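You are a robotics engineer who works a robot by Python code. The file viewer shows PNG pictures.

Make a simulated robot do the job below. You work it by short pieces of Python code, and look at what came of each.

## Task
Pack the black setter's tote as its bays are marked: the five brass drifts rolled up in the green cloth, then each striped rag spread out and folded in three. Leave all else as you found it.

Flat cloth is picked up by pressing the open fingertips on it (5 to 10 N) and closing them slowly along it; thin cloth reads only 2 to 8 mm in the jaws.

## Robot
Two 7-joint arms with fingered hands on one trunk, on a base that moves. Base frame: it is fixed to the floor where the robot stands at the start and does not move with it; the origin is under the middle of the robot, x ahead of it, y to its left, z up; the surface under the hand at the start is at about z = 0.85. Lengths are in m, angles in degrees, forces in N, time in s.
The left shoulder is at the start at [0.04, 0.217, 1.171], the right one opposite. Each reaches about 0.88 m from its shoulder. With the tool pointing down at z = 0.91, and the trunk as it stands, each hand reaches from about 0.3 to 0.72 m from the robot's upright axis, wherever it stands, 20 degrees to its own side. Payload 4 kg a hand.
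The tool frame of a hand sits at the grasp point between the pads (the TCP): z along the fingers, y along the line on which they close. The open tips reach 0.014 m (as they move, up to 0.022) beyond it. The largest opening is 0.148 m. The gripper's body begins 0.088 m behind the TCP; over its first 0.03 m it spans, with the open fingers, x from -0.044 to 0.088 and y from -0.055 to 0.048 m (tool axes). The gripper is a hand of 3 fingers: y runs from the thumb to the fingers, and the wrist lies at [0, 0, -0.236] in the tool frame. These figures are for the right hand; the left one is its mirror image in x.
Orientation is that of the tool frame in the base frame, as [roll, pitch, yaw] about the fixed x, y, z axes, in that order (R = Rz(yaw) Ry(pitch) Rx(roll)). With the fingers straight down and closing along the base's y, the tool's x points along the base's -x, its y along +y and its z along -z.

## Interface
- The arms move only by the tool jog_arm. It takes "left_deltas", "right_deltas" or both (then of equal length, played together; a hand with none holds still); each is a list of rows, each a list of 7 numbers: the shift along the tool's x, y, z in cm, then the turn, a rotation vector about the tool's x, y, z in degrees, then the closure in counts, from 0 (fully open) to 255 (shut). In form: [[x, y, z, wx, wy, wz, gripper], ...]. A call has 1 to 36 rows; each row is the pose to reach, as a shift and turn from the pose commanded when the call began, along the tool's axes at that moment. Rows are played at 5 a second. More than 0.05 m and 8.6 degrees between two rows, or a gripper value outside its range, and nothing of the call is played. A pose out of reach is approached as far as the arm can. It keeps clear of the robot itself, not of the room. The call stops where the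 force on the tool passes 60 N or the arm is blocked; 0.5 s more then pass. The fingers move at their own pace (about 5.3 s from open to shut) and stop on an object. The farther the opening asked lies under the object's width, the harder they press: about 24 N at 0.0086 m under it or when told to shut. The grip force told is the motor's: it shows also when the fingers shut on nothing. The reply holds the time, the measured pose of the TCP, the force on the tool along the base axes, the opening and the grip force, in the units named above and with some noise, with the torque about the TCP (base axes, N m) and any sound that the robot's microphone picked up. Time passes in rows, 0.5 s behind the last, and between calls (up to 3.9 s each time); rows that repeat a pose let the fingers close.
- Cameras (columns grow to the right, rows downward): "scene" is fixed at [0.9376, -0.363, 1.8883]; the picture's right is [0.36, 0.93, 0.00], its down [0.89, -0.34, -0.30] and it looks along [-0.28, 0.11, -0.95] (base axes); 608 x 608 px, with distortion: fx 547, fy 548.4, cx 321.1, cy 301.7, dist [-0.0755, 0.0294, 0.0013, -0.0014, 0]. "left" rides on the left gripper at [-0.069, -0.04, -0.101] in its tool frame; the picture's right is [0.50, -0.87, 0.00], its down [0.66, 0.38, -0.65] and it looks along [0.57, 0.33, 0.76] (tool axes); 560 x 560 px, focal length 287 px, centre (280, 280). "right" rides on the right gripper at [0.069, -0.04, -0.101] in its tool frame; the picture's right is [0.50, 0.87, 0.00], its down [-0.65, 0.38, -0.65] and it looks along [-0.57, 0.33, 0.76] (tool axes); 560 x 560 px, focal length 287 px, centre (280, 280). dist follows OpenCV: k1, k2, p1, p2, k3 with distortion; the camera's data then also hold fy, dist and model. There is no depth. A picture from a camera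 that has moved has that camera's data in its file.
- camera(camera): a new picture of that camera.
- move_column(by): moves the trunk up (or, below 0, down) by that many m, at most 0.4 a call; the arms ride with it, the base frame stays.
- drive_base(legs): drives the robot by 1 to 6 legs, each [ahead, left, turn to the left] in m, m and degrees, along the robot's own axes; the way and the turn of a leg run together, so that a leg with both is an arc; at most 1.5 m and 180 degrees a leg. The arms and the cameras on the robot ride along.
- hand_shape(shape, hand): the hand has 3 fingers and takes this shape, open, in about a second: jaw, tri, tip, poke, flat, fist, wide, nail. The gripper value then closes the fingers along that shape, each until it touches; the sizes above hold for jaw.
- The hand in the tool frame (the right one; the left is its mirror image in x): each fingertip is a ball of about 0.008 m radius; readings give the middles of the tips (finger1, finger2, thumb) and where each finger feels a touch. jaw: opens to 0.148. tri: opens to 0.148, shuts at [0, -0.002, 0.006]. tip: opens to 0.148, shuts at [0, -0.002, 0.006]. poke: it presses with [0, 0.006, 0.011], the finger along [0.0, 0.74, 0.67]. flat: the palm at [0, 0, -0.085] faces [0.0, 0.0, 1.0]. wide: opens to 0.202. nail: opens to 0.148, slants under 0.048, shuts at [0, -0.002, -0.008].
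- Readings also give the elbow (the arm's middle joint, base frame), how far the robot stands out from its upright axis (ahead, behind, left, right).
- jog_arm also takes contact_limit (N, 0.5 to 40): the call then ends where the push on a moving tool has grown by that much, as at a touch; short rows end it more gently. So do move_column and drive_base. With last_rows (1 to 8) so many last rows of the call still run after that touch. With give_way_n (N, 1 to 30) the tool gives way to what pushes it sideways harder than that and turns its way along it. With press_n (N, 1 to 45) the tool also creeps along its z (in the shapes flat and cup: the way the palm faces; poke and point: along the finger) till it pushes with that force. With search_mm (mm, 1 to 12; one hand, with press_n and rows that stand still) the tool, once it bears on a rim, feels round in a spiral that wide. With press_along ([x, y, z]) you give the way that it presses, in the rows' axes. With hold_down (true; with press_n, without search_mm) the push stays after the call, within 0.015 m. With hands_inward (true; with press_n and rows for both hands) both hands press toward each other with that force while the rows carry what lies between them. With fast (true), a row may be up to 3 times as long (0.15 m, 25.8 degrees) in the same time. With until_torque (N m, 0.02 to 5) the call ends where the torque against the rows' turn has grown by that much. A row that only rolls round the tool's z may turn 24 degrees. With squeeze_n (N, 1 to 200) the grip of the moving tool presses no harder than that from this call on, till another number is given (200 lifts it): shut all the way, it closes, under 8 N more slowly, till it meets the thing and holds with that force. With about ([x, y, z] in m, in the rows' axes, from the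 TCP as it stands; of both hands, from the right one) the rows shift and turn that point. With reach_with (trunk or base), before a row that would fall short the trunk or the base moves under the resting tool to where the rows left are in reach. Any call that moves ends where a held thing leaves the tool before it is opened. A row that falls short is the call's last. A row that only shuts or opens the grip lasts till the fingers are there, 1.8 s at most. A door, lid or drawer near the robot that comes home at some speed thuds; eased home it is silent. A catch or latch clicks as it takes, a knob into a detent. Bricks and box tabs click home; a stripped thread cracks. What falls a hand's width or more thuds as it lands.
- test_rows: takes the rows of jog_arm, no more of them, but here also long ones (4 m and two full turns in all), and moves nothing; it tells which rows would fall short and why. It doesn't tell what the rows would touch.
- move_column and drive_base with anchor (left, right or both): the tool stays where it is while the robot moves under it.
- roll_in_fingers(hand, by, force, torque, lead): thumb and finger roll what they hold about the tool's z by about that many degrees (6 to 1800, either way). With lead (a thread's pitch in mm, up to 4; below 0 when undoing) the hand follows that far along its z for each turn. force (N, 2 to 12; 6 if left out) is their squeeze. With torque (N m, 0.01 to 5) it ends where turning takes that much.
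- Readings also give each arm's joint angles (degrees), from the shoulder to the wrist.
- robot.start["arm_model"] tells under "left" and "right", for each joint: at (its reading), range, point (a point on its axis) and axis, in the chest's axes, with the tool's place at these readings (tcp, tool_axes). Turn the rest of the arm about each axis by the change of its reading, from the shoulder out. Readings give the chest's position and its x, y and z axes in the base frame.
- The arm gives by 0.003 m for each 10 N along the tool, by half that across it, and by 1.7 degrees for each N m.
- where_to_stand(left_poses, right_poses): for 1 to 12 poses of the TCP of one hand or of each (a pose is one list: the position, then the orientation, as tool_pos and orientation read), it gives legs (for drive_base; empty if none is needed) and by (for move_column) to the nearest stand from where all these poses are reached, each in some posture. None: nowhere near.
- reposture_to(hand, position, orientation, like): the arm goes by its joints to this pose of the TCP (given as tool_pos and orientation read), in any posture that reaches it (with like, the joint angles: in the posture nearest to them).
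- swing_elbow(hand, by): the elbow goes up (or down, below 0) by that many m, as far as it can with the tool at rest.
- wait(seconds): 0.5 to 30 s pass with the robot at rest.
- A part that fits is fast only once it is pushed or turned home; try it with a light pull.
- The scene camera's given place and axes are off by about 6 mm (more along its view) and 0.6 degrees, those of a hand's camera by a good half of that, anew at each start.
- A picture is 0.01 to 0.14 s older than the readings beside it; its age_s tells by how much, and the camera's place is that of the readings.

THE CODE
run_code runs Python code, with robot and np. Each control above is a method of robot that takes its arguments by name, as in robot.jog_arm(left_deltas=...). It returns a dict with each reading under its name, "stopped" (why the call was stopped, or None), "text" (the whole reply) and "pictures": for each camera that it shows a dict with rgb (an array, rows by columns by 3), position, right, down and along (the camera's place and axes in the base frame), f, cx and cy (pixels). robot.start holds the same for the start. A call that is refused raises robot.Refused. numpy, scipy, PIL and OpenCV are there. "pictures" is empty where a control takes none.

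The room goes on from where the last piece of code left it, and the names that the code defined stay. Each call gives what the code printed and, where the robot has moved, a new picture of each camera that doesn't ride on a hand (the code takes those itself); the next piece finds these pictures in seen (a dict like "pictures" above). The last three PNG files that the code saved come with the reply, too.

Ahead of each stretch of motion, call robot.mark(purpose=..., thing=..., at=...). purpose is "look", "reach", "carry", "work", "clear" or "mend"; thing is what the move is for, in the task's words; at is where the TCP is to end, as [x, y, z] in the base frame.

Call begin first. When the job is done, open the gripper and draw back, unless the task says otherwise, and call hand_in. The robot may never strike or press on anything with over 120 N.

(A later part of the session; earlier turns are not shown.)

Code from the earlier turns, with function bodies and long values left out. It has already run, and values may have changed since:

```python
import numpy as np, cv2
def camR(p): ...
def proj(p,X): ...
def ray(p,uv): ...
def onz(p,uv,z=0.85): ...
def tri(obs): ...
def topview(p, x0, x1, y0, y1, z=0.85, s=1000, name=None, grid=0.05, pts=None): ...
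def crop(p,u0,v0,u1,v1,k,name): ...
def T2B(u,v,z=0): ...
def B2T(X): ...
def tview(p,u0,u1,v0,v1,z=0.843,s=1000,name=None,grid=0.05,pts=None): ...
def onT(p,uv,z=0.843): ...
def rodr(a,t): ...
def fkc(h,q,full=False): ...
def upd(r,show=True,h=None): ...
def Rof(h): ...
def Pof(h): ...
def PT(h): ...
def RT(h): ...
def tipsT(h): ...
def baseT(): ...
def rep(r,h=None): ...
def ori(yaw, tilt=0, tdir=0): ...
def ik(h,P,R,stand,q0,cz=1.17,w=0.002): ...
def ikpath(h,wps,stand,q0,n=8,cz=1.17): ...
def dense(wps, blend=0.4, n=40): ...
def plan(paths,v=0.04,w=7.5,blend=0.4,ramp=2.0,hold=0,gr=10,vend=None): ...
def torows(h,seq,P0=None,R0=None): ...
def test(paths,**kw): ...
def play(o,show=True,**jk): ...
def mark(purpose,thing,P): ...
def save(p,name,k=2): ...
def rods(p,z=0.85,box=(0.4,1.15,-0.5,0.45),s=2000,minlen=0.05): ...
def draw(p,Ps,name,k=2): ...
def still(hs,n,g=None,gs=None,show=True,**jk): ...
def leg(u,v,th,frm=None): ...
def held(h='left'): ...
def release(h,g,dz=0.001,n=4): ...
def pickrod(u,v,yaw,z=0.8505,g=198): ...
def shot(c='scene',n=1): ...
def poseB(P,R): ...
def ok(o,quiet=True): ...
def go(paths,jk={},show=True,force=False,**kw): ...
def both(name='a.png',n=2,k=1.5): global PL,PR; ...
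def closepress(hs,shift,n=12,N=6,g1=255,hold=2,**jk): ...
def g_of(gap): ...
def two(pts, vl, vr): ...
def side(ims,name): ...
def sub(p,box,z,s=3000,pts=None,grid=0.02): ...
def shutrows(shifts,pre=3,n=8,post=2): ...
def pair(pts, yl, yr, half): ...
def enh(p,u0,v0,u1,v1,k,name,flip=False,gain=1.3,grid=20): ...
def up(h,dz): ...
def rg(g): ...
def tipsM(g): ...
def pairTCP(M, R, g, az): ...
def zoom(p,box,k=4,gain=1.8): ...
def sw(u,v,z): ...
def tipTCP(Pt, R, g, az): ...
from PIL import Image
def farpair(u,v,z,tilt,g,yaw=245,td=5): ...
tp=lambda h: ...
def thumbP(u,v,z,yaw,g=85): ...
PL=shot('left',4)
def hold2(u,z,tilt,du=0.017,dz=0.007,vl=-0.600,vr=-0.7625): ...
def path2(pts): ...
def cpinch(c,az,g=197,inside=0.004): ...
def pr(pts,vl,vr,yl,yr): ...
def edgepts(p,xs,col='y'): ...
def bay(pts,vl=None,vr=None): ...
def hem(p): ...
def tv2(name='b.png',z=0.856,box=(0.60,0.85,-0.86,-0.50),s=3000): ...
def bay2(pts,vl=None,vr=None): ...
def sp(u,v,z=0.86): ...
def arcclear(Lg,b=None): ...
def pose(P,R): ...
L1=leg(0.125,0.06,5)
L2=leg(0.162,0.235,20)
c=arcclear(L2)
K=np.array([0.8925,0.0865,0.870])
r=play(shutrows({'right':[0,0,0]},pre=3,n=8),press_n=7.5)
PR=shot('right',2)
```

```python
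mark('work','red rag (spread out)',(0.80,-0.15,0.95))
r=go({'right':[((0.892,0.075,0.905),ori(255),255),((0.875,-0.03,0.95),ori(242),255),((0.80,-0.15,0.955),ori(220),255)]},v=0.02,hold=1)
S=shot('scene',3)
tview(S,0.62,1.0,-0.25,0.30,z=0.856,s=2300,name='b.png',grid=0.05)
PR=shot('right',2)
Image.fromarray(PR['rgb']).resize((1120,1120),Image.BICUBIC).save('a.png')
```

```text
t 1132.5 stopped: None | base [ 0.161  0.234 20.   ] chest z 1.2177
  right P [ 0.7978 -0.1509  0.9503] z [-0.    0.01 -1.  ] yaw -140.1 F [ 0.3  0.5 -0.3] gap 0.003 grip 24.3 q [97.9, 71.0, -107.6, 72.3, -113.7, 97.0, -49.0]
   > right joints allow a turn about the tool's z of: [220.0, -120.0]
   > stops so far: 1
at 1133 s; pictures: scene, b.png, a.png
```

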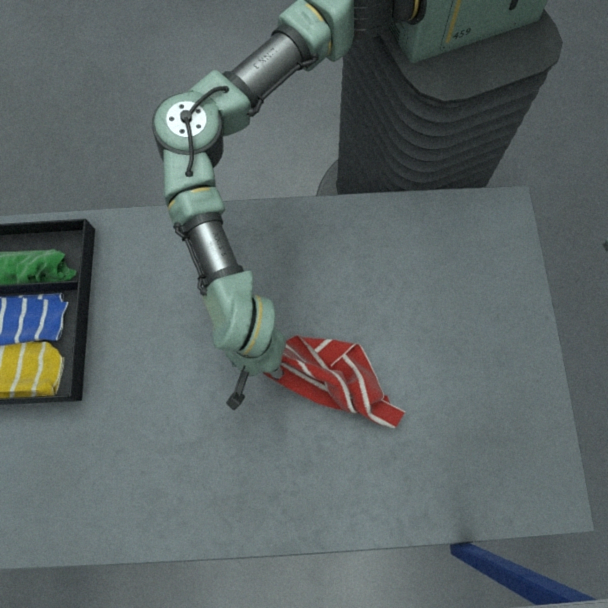

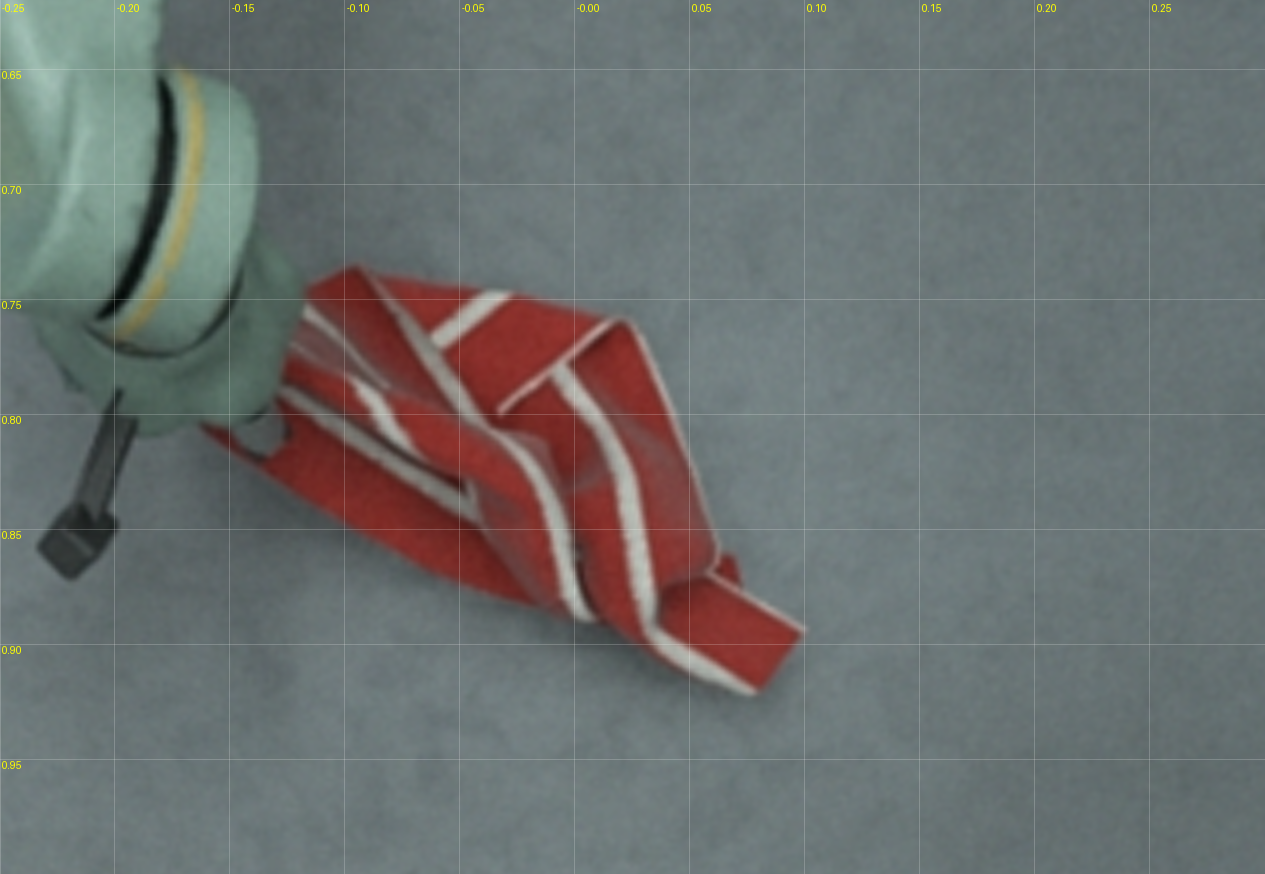

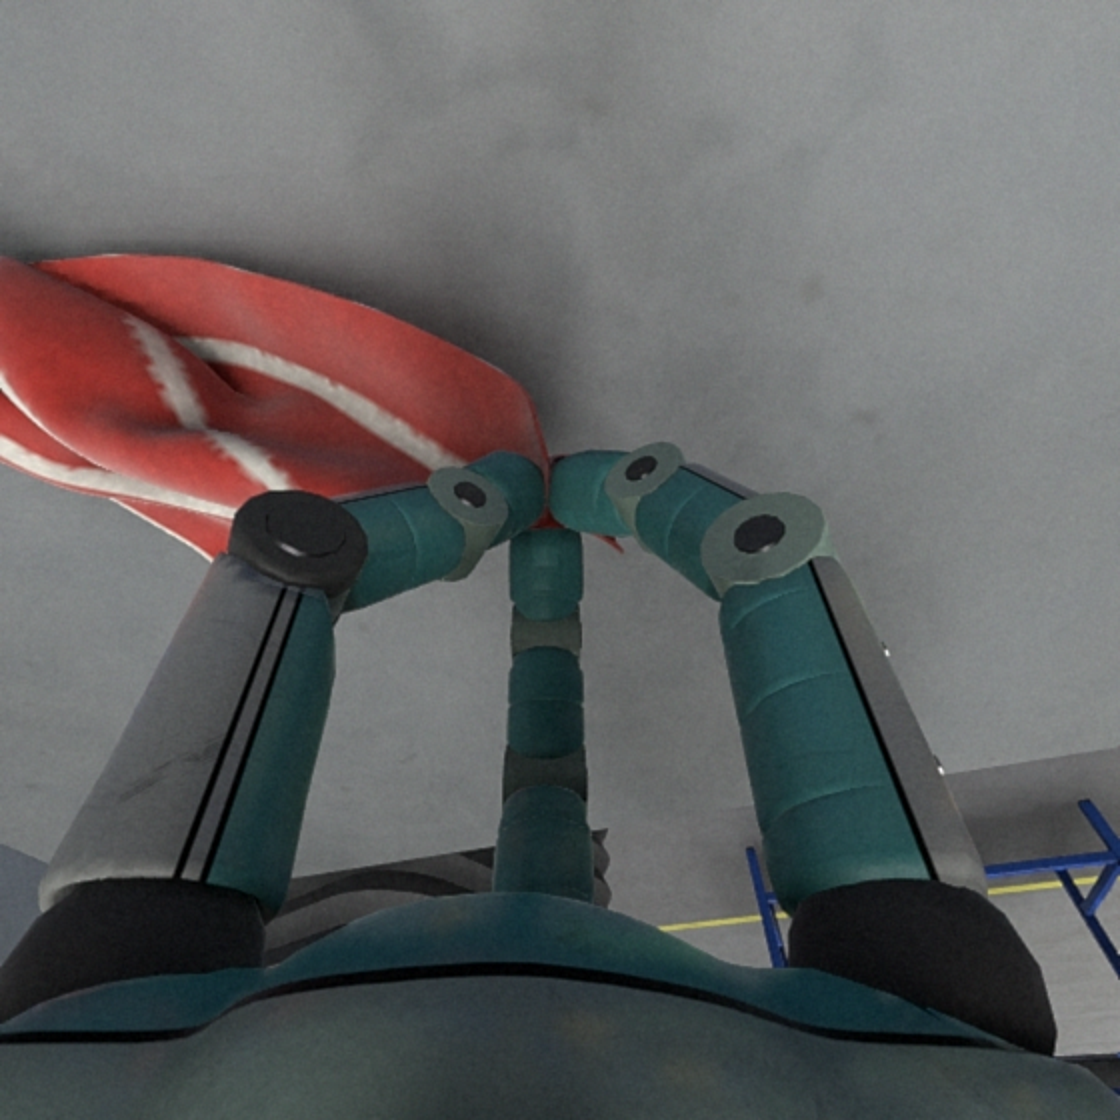

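```python
mark('work','red rag (spread out)',(0.60,-0.27,0.915))
r=go({'right':[((0.72,-0.215,0.93),ori(205),255),((0.60,-0.27,0.915),ori(190),255)]},v=0.02,hold=1)
S=shot('scene',3)
tview(S,0.50,0.92,-0.35,0.15,z=0.856,s=2400,name='b.png',grid=0.05)
PR=shot('right',2)
Image.fromarray(PR['rgb']).resize((1120,1120),Image.BICUBIC).save('a.png')
```

```text
t 1136.1 stopped: None | base [ 0.161  0.234 20.   ] chest z 1.2172
  right P [ 0.5991 -0.2699  0.9161] z [-0. -0. -1.] yaw -170.1 F [0.6 0.1 0. ] gap 0.003 grip 24.1 q [96.4, 106.6, -106.0, 102.3, -123.5, 96.8, -23.0]
   > right joints allow a turn about the tool's z of: [220.0, -150.0]
   > stops so far: 1
at 1136 s; pictures: scene, b.png, a.png
```

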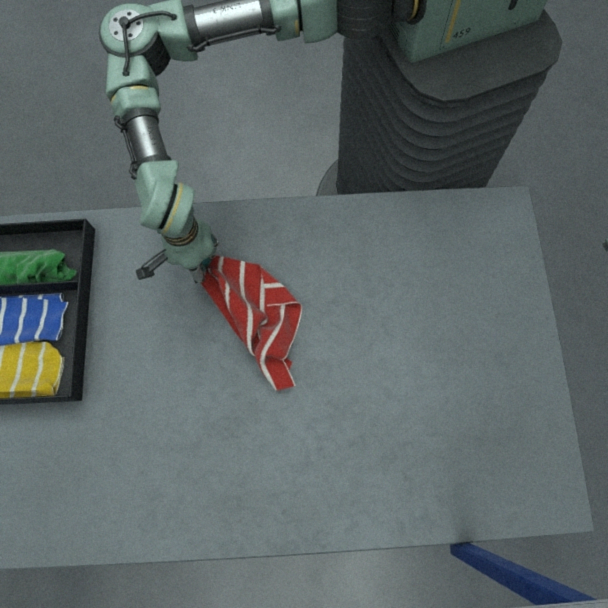

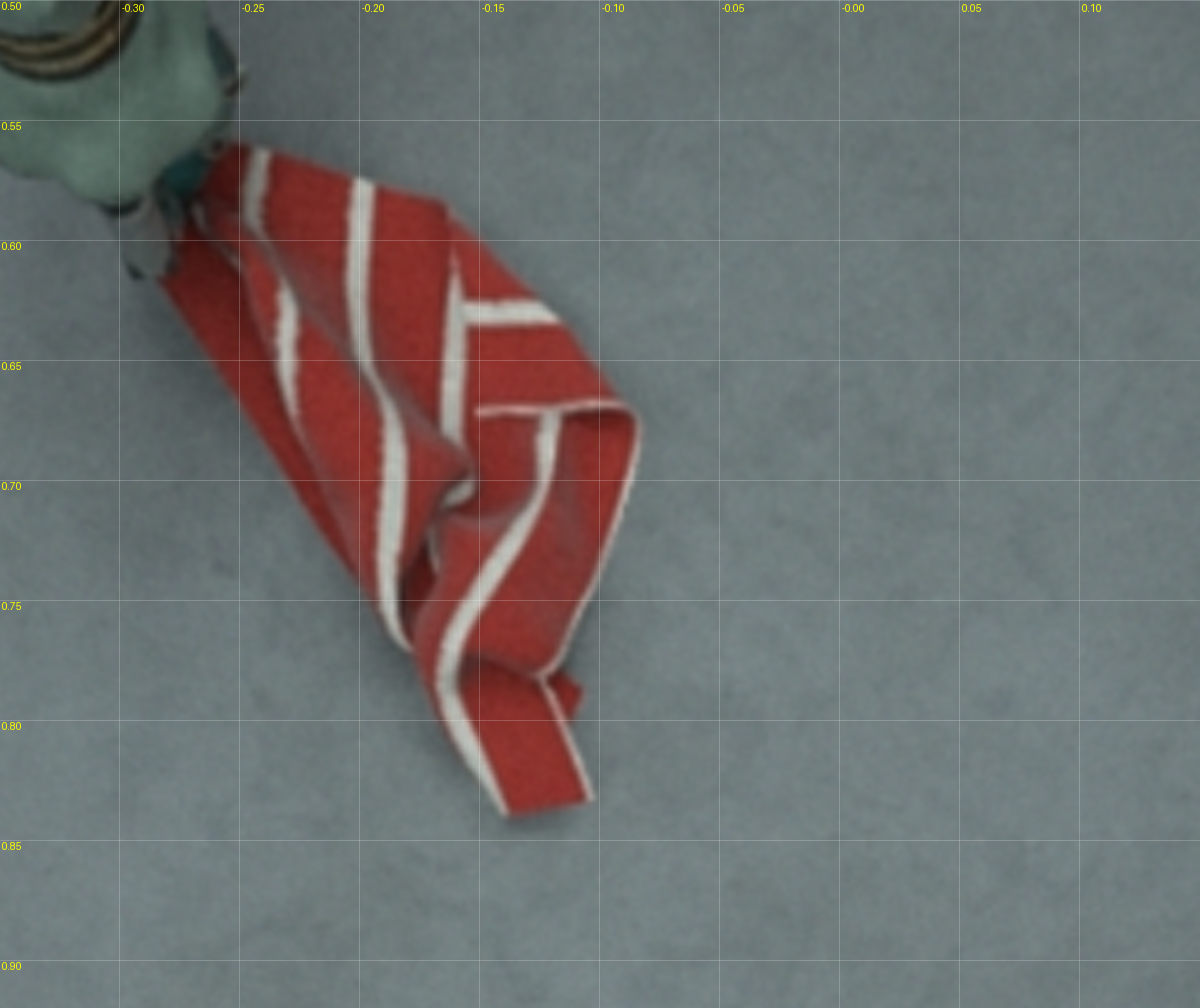

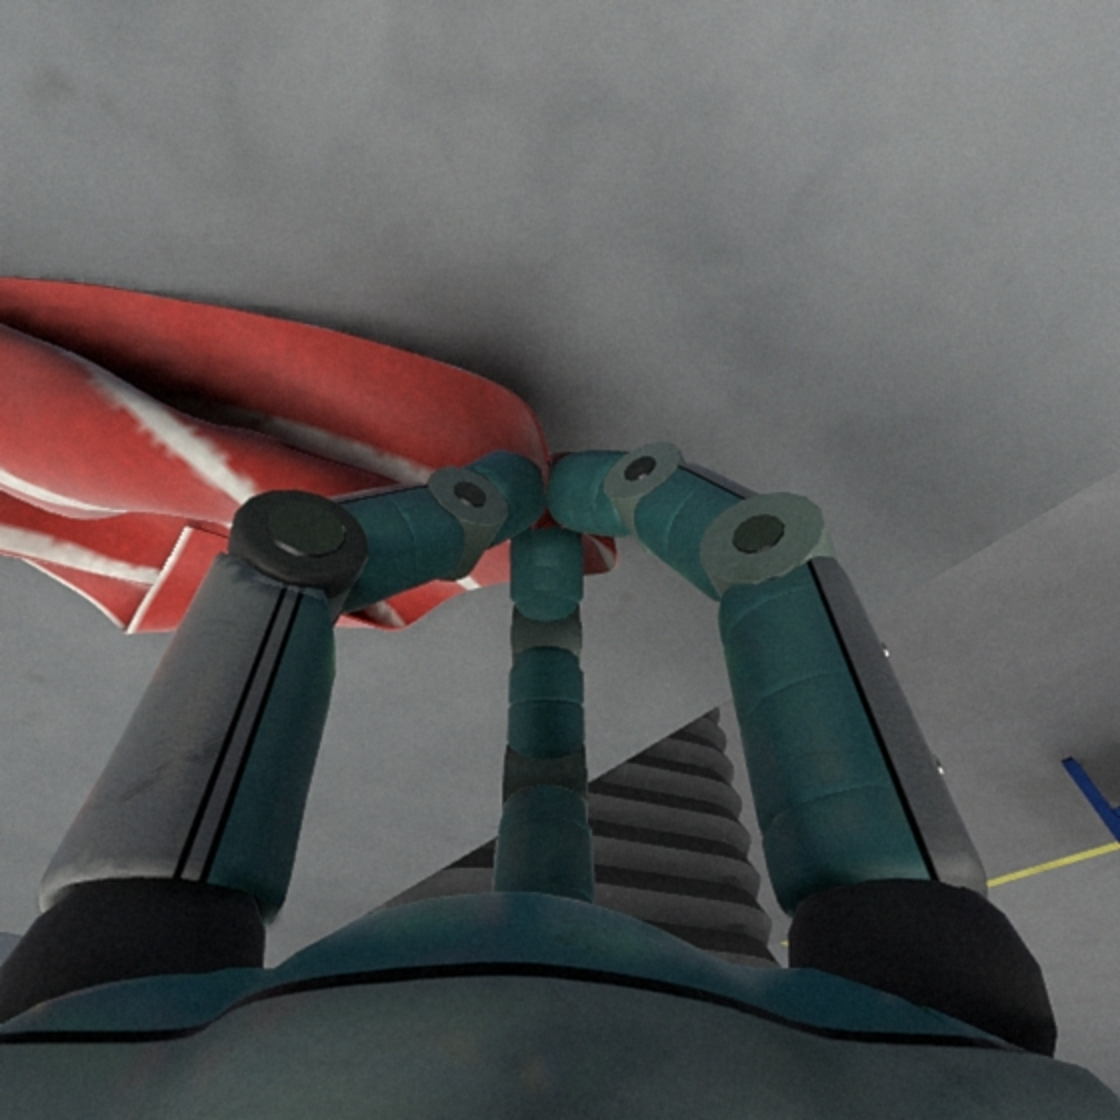

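```python
L=leg(0.095,-0.175,0);c=arcclear(L);print(L,c)
L1=leg(0.115,0.12,10);L2=leg(0.095,-0.175,0,frm=np.array([0.115,0.12,10]));print(arcclear(L1),arcclear(L2,np.array([0.115,0.12,10])))
```

```text
[-0.13684241399332317, -0.3929665839726062, -19.999999999999996] [0.021 0.024 0.029 0.035 0.043 0.053 0.065 0.079 0.094 0.111 0.129]
[0.021 0.026 0.031 0.037 0.043 0.049 0.056 0.062 0.07  0.077 0.084] [0.084 0.086 0.089 0.092 0.095 0.099 0.104 0.11  0.115 0.122 0.129]
at 1136 s; pictures: none, as the robot has not moved
```

```python
mark('reach','red rag (second corner)',(0.63,-0.07,0.985))
r=robot.drive_base(legs=[L],anchor='right');upd(r)
S=shot('scene',3)
tview(S,0.50,0.92,-0.35,0.15,z=0.856,s=2400,name='b.png',grid=0.05)
both('a.png')
Image.fromarray(np.clip(sub(PL,(0.54,0.86,-0.30,-0.04),0.858,s=3500)*1.2,0,255).astype(np.uint8)).save('c.png')
```

```text
t 1145.2 stopped: None | base [ 0.101 -0.184  0.4  ] chest z 1.2189
  left P [ 0.6297 -0.0662  0.9849] z [-0.06 -0.   -1.  ] yaw -149.9 F [ 0.1 -0.2  0.6] gap 0.0299 grip 0.1 q [94.9, 24.5, -97.2, 87.4, -115.4, 104.4, 58.8]
  right P [ 0.6059 -0.2713  0.9162] z [ 0.   -0.01 -1.  ] yaw -169.7 F [ 0.6 -0.9 -0.2] gap 0.003 grip 23.9 q [91.1, 24.5, -103.7, 96.1, -118.3, 91.9, 34.6]
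   > stops so far: 1
at 1145 s; pictures: scene, b.png, a.png, c.png
```

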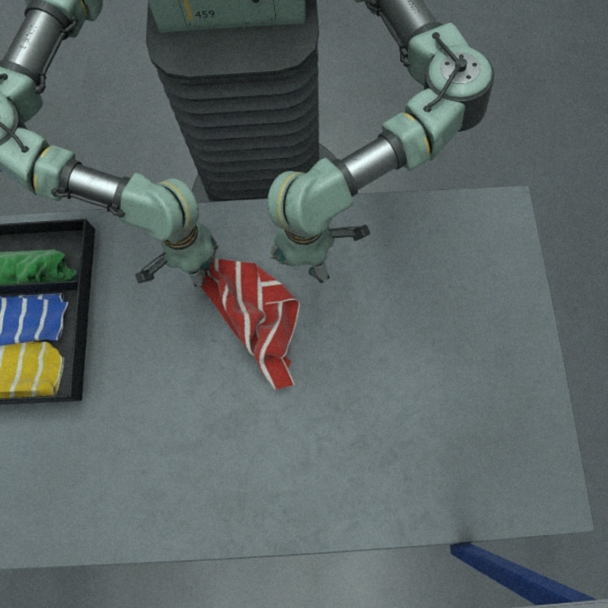

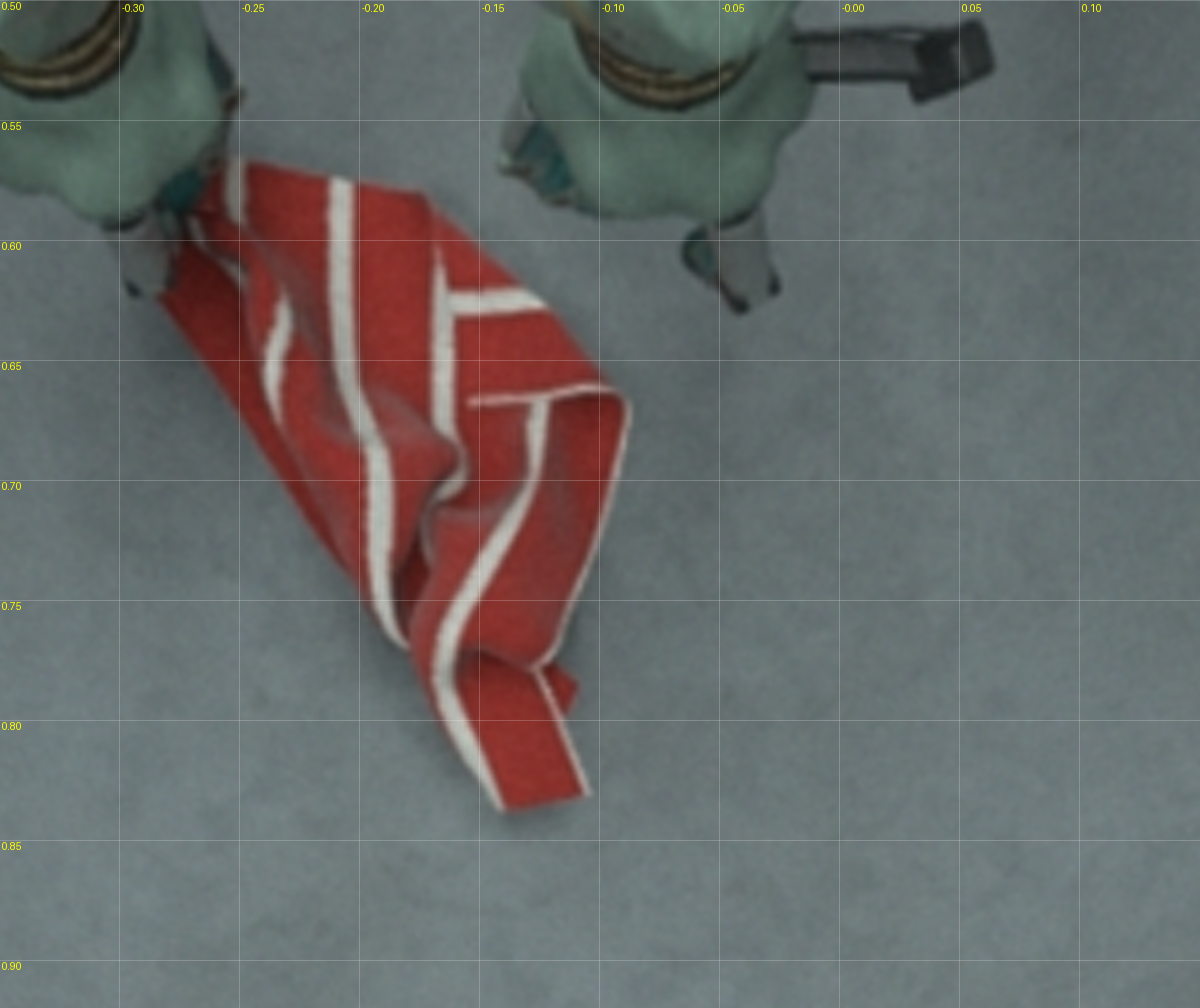

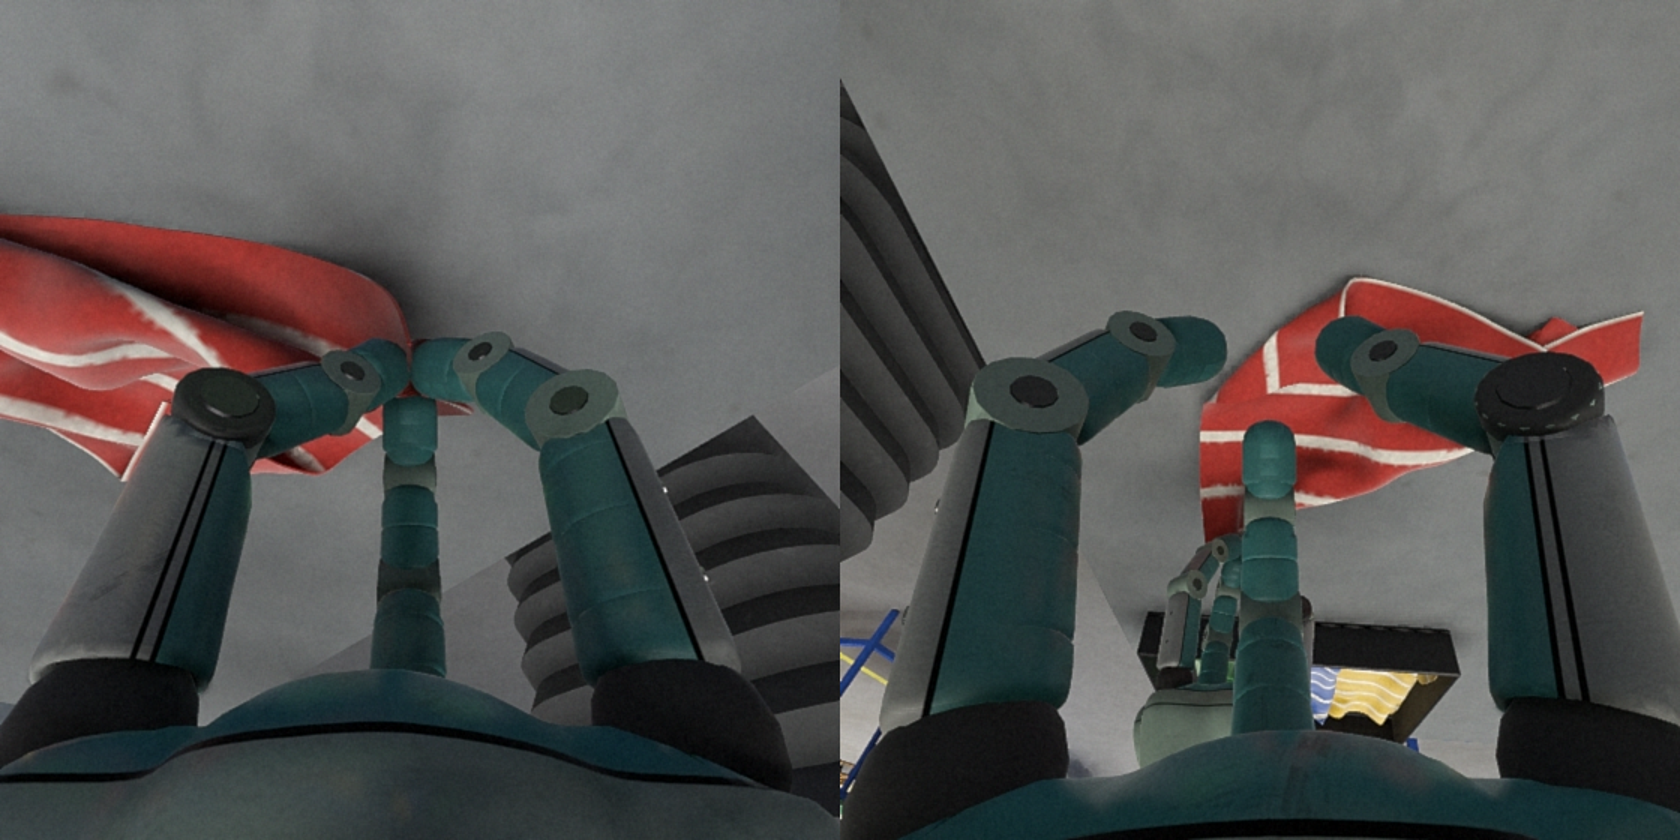

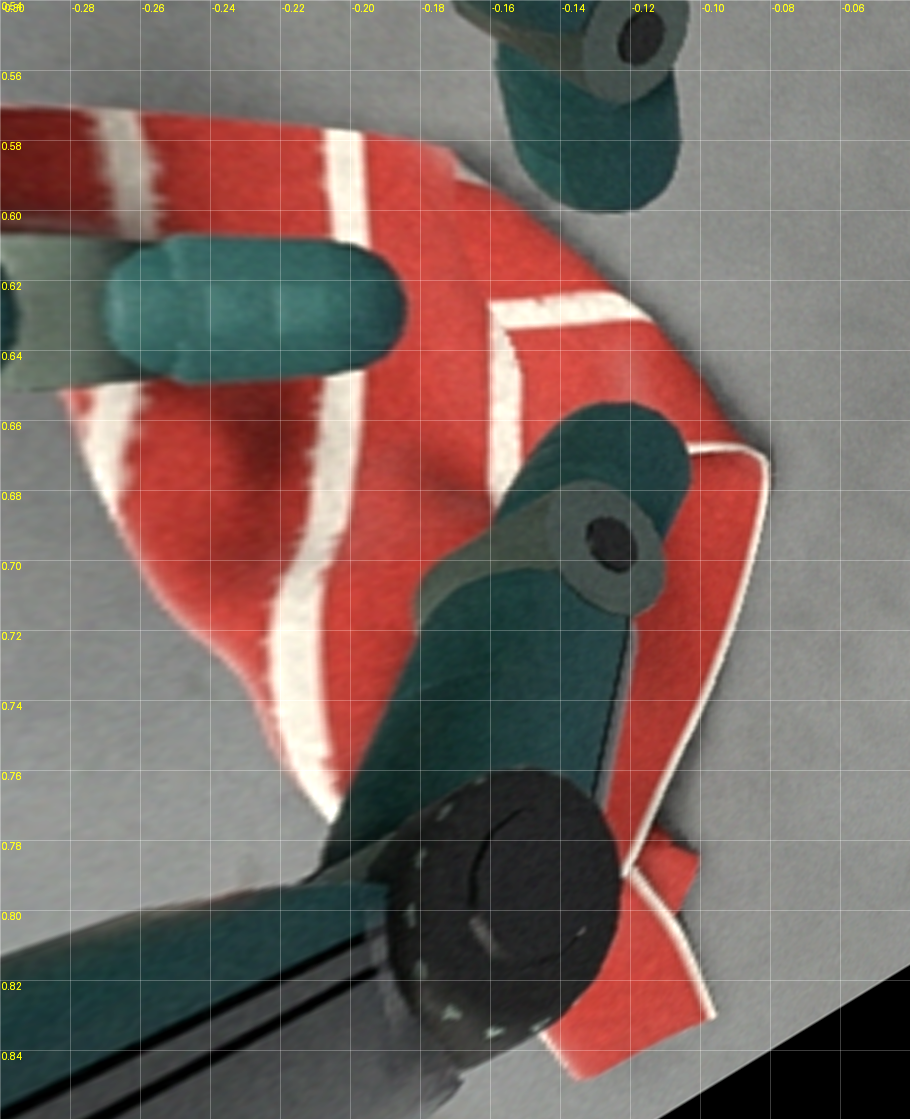

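```python
K2=np.array([0.6705,-0.152]);bd=np.array([np.cos(np.radians(141)),np.sin(np.radians(141))])
Kp=np.r_[K2+0.0295*bd,0.873];print(Kp)
for tl in (0,15,25):
    paths={'left':[(Kp+[0,0.02,0.07],ori(160),203),(Kp+[0,0,0.03],ori(141),203),(Kp,ori(141),203)],
       'right':[((0.606,-0.275,0.912),ori(183,tl*0.7,75),255),((0.606,-0.277,0.91),ori(180,tl,75),255),((0.606,-0.277,0.91),ori(180,tl,75),255)]}
    o=plan(paths,v=0.02);print(tl,ok(o,False))
```

```text
[ 0.64757419 -0.13343505  0.873     ]
13 rows; every row is in reach
0 True
13 rows; every row is in reach
15 True
13 rows; every row is in reach
25 True
at 1145 s; pictures: scene
```

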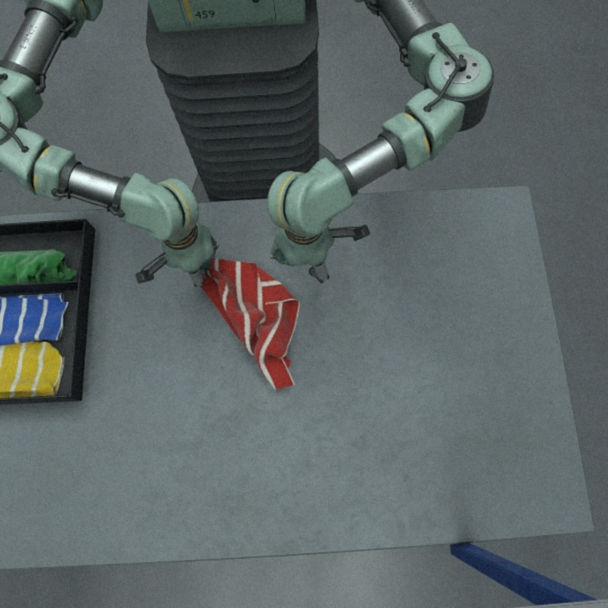

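```python
mark('reach','red rag (second corner)',Kp)
paths={'left':[(Kp+[0,0.02,0.075],ori(160),203),(Kp+[0,0,0.045],ori(141),203)],
       'right':[((0.606,-0.274,0.913),ori(184,8,75),255),((0.606,-0.275,0.912),ori(182,12,75),255)]}
r=go(paths,v=0.022,hold=1)
PL=shot('left',3)
Image.fromarray(PL['rgb']).resize((1120,1120),Image.BICUBIC).save('a.png')
Image.fromarray(np.clip(sub(PL,(0.56,0.74,-0.23,-0.05),0.856,s=5000)*1.2,0,255).astype(np.uint8)).save('c.png')
print(r['left_fingertips'])
```

```text
t 1148.9 stopped: None | base [ 0.101 -0.184  0.4  ] chest z 1.2189
  left P [ 0.6501 -0.1346  0.9177] z [-0. -0. -1.] yaw 141.1 F [-0.4  0.9  0.8] gap 0.0296 grip 0.1 q [91.3, 13.4, -104.5, 78.6, -112.8, 90.8, -1.9]
  right P [ 0.606  -0.2767  0.9116] z [ 0.05  0.2  -0.98] yaw -178.4 F [ 0.   0.  -0.3] gap 0.003 grip 24.1 q [85.0, 33.5, -96.4, 101.6, -118.7, 82.7, 43.4]
   > left joints allow a turn about the tool's z of: [170.0, -200.0]
   > right joints allow a turn about the tool's z of: [160.0, -220.0]
   > stops so far: 1
[[-0.02, 0.0109, 0.0053], [0.0195, 0.0117, 0.0058], [0.0, -0.0244, 0.0054]]
at 1149 s; pictures: scene, a.png, c.png
```

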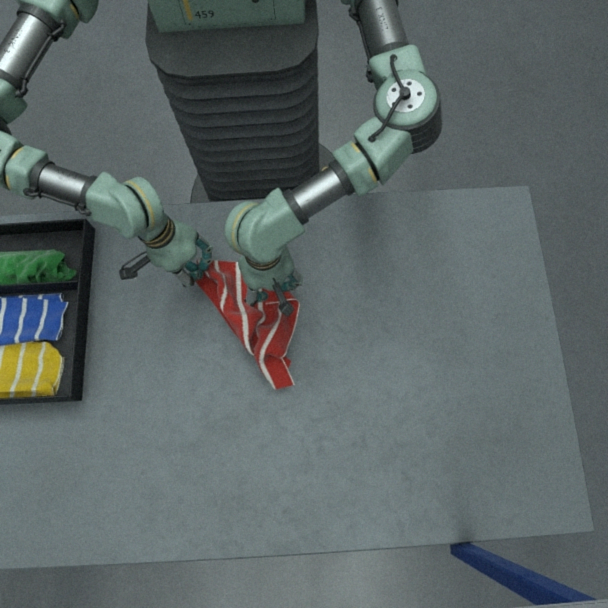

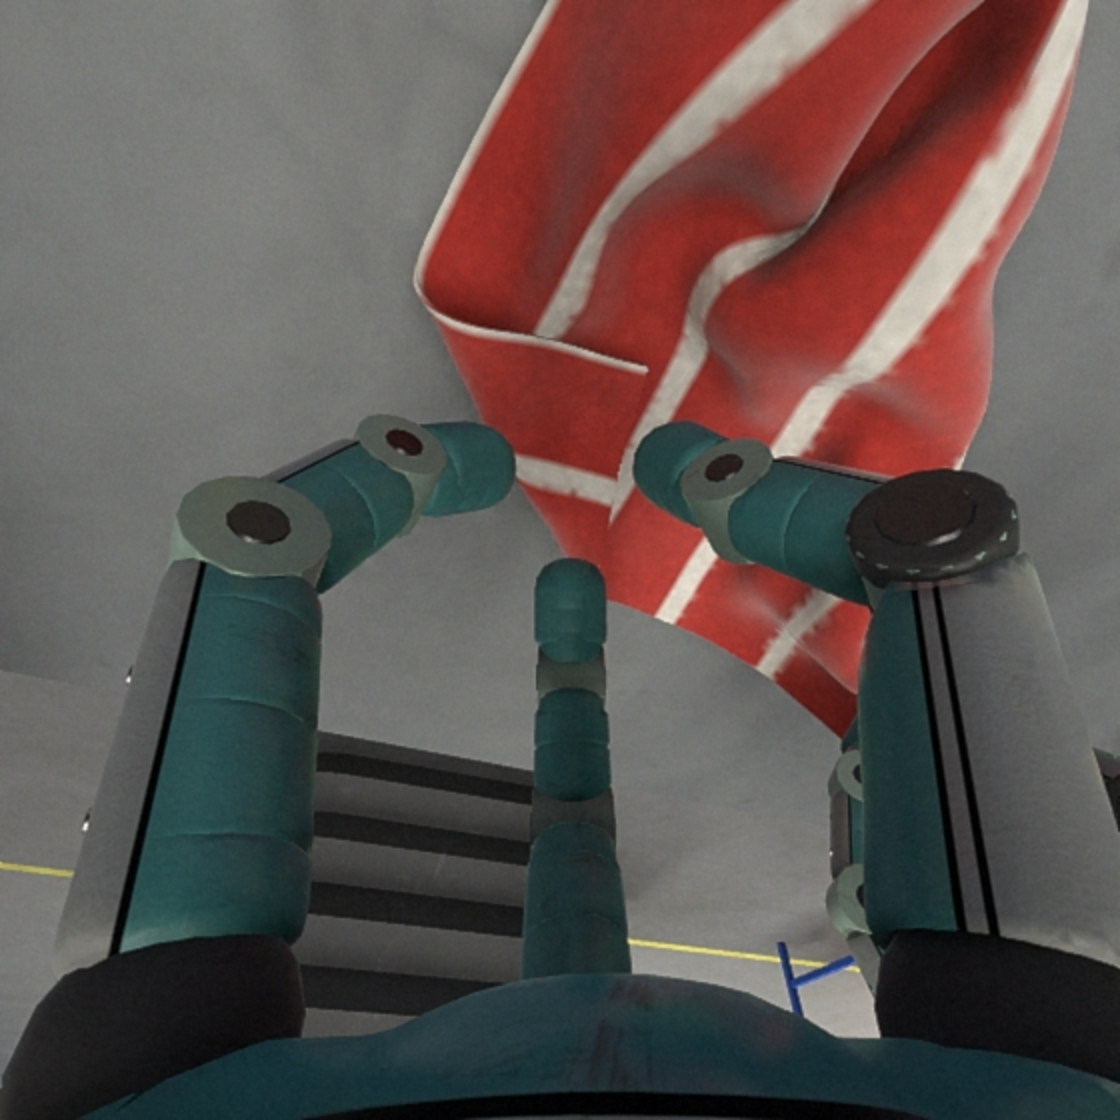

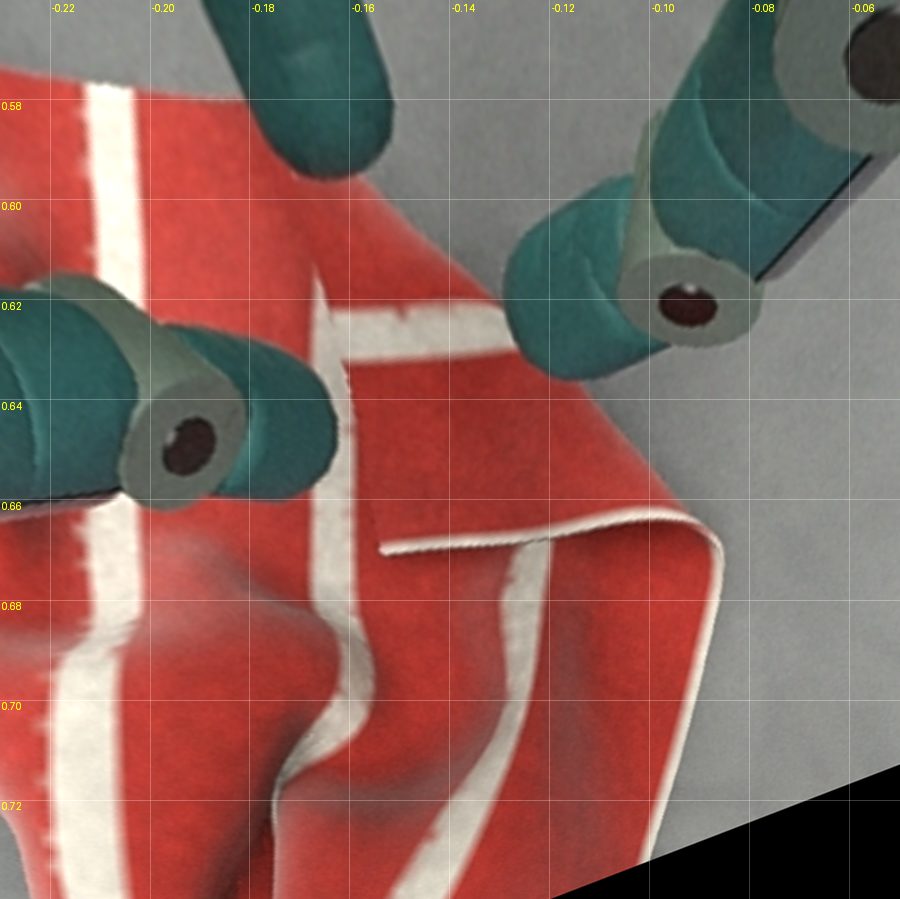

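```python
K2=np.array([0.671,-0.154]);bd=np.array([np.cos(np.radians(144)),np.sin(np.radians(144))])
Kp=np.r_[K2+0.029*bd,0.872];print(Kp)
r=go({'left':[(Kp+[0,0,0.02],ori(144),209),(Kp,ori(144),209)]},v=0.014,hold=1)
print(r['left_fingertips'])
mark('work','red rag (pinch the second corner)',Kp)
r=play(shutrows({'left':[0,0,0]},pre=3,n=7),press_n=6.5)
PL=shot('left',2)
Image.fromarray(PL['rgb']).resize((1120,1120),Image.BICUBIC).save('a.png')
print(r['left_fingertips'])
```

```text
[ 0.64753851 -0.13695423  0.872     ]
t 1150.9 stopped: None | base [ 0.101 -0.184  0.4  ] chest z 1.2189
  left P [ 0.6479 -0.1365  0.8725] z [ 0.01  0.   -1.  ] yaw 143.8 F [-0.5  0.2  0.2] gap 0.0276 grip 0.0 q [86.7, 12.4, -105.5, 77.1, -115.7, 87.2, 2.9]
   > left joints allow a turn about the tool's z of: [170.0, -190.0]
   > stops so far: 1
[[-0.0198, 0.0107, 0.0057], [0.0188, 0.0102, 0.0059], [-0.0005, -0.0226, 0.0058]]
t 1154.9 stopped: None | base [ 0.101 -0.184  0.4  ] chest z 1.2189
  left P [ 0.6486 -0.1365  0.8662] z [ 0.01  0.   -1.  ] yaw 143.8 F [0.  0.5 5.9] gap 0.0062 grip 24.0 q [86.0, 12.3, -105.7, 76.5, -116.0, 86.5, 2.9]
   > left_mean force: [0.02, 0.58, 5.25]
   > right_mean force: [0.08, -0.16, -0.24]
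   > left joints allow a turn about the tool's z of: [170.0, -190.0]
   > stops so far: 1
[[-0.003, 0.0049, 0.0049], [0.0057, 0.0025, 0.0017], [-0.0006, -0.0105, 0.0052]]
at 1155 s; pictures: scene, a.png
```

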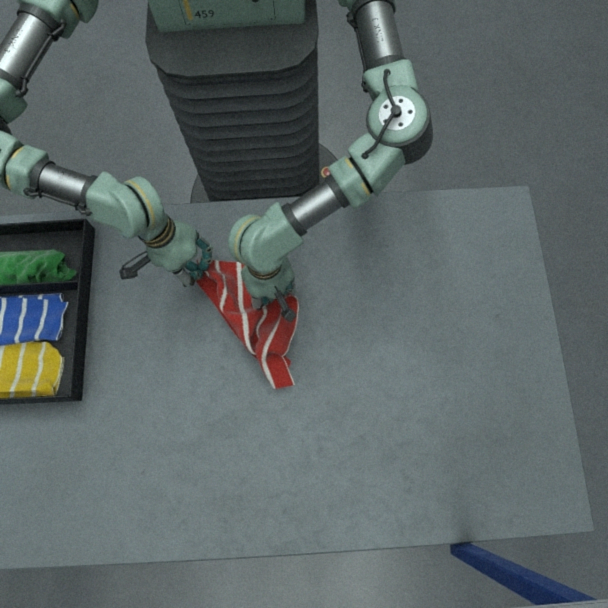

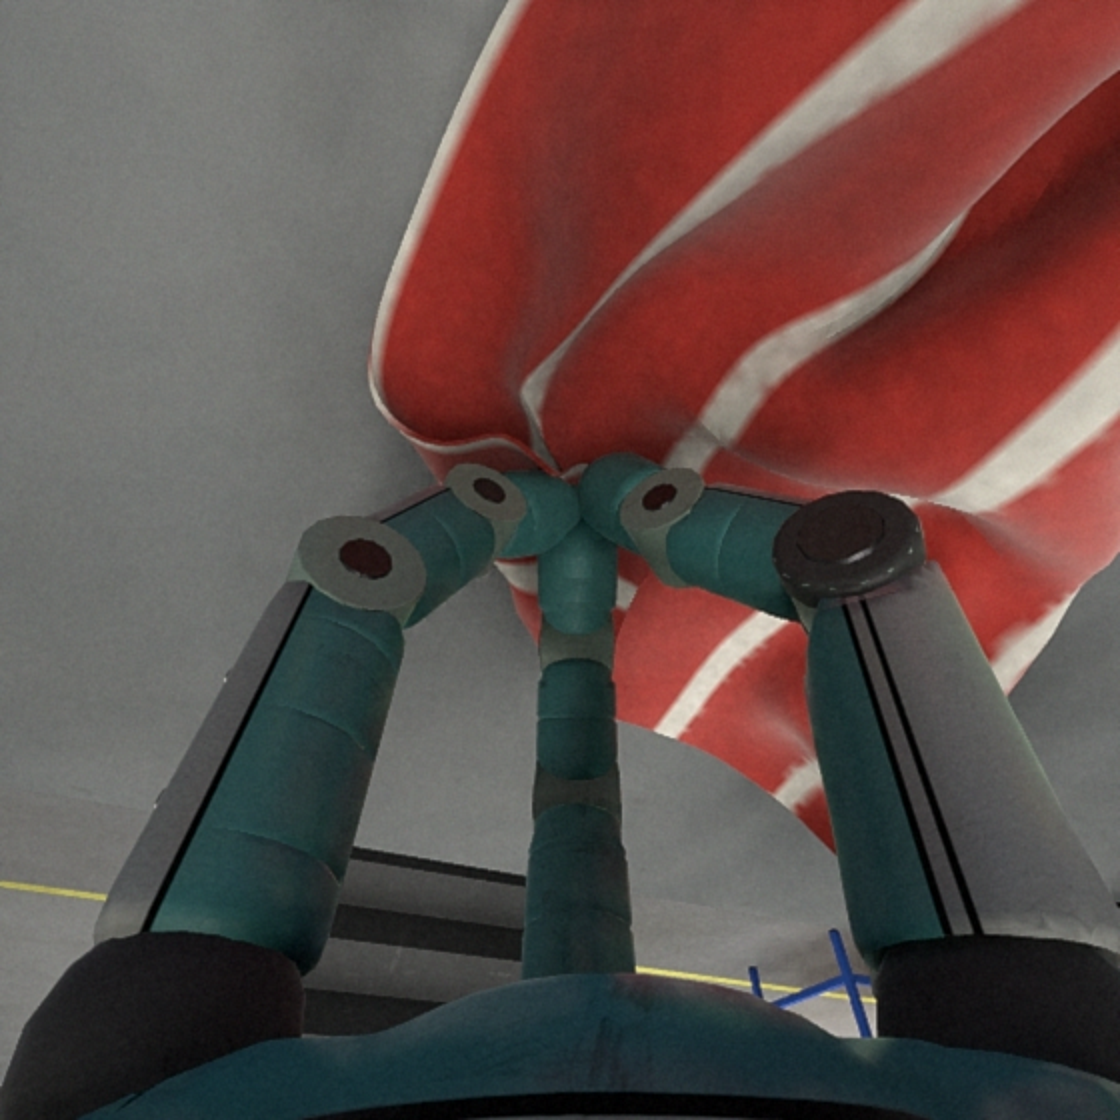

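```python
mark('work','red rag (spread out)',(0.615,-0.105,0.93))
r=go({'left':[((0.645,-0.134,0.895),ori(144),255),((0.62,-0.112,0.93),ori(160),255)]},v=0.014,hold=2,jk={'contact_limit':8})
S=shot('scene',3)
tview(S,0.50,0.92,-0.35,0.15,z=0.856,s=2400,name='b.png',grid=0.05)
both('a.png')
print(r['left_fingertips'])
```

```text
t 1158.7 stopped: None | base [ 0.101 -0.184  0.4  ] chest z 1.2189
  left P [ 0.6193 -0.112   0.9271] z [-0.01  0.   -1.  ] yaw 159.9 F [0.7 0.2 0.2] gap 0.0061 grip 24.1 q [91.9, 19.0, -102.9, 89.3, -115.7, 93.1, 21.3]
   > left_mean force: [0.36, 0.21, 0.34]
   > right_mean force: [0.15, -0.3, -0.19]
   > left joints allow a turn about the tool's z of: [190.0, -180.0]
   > stops so far: 1
[[-0.003, 0.0049, 0.0049], [0.0057, 0.0025, 0.0017], [-0.0006, -0.0105, 0.0052]]
at 1159 s; pictures: scene, b.png, a.png
```

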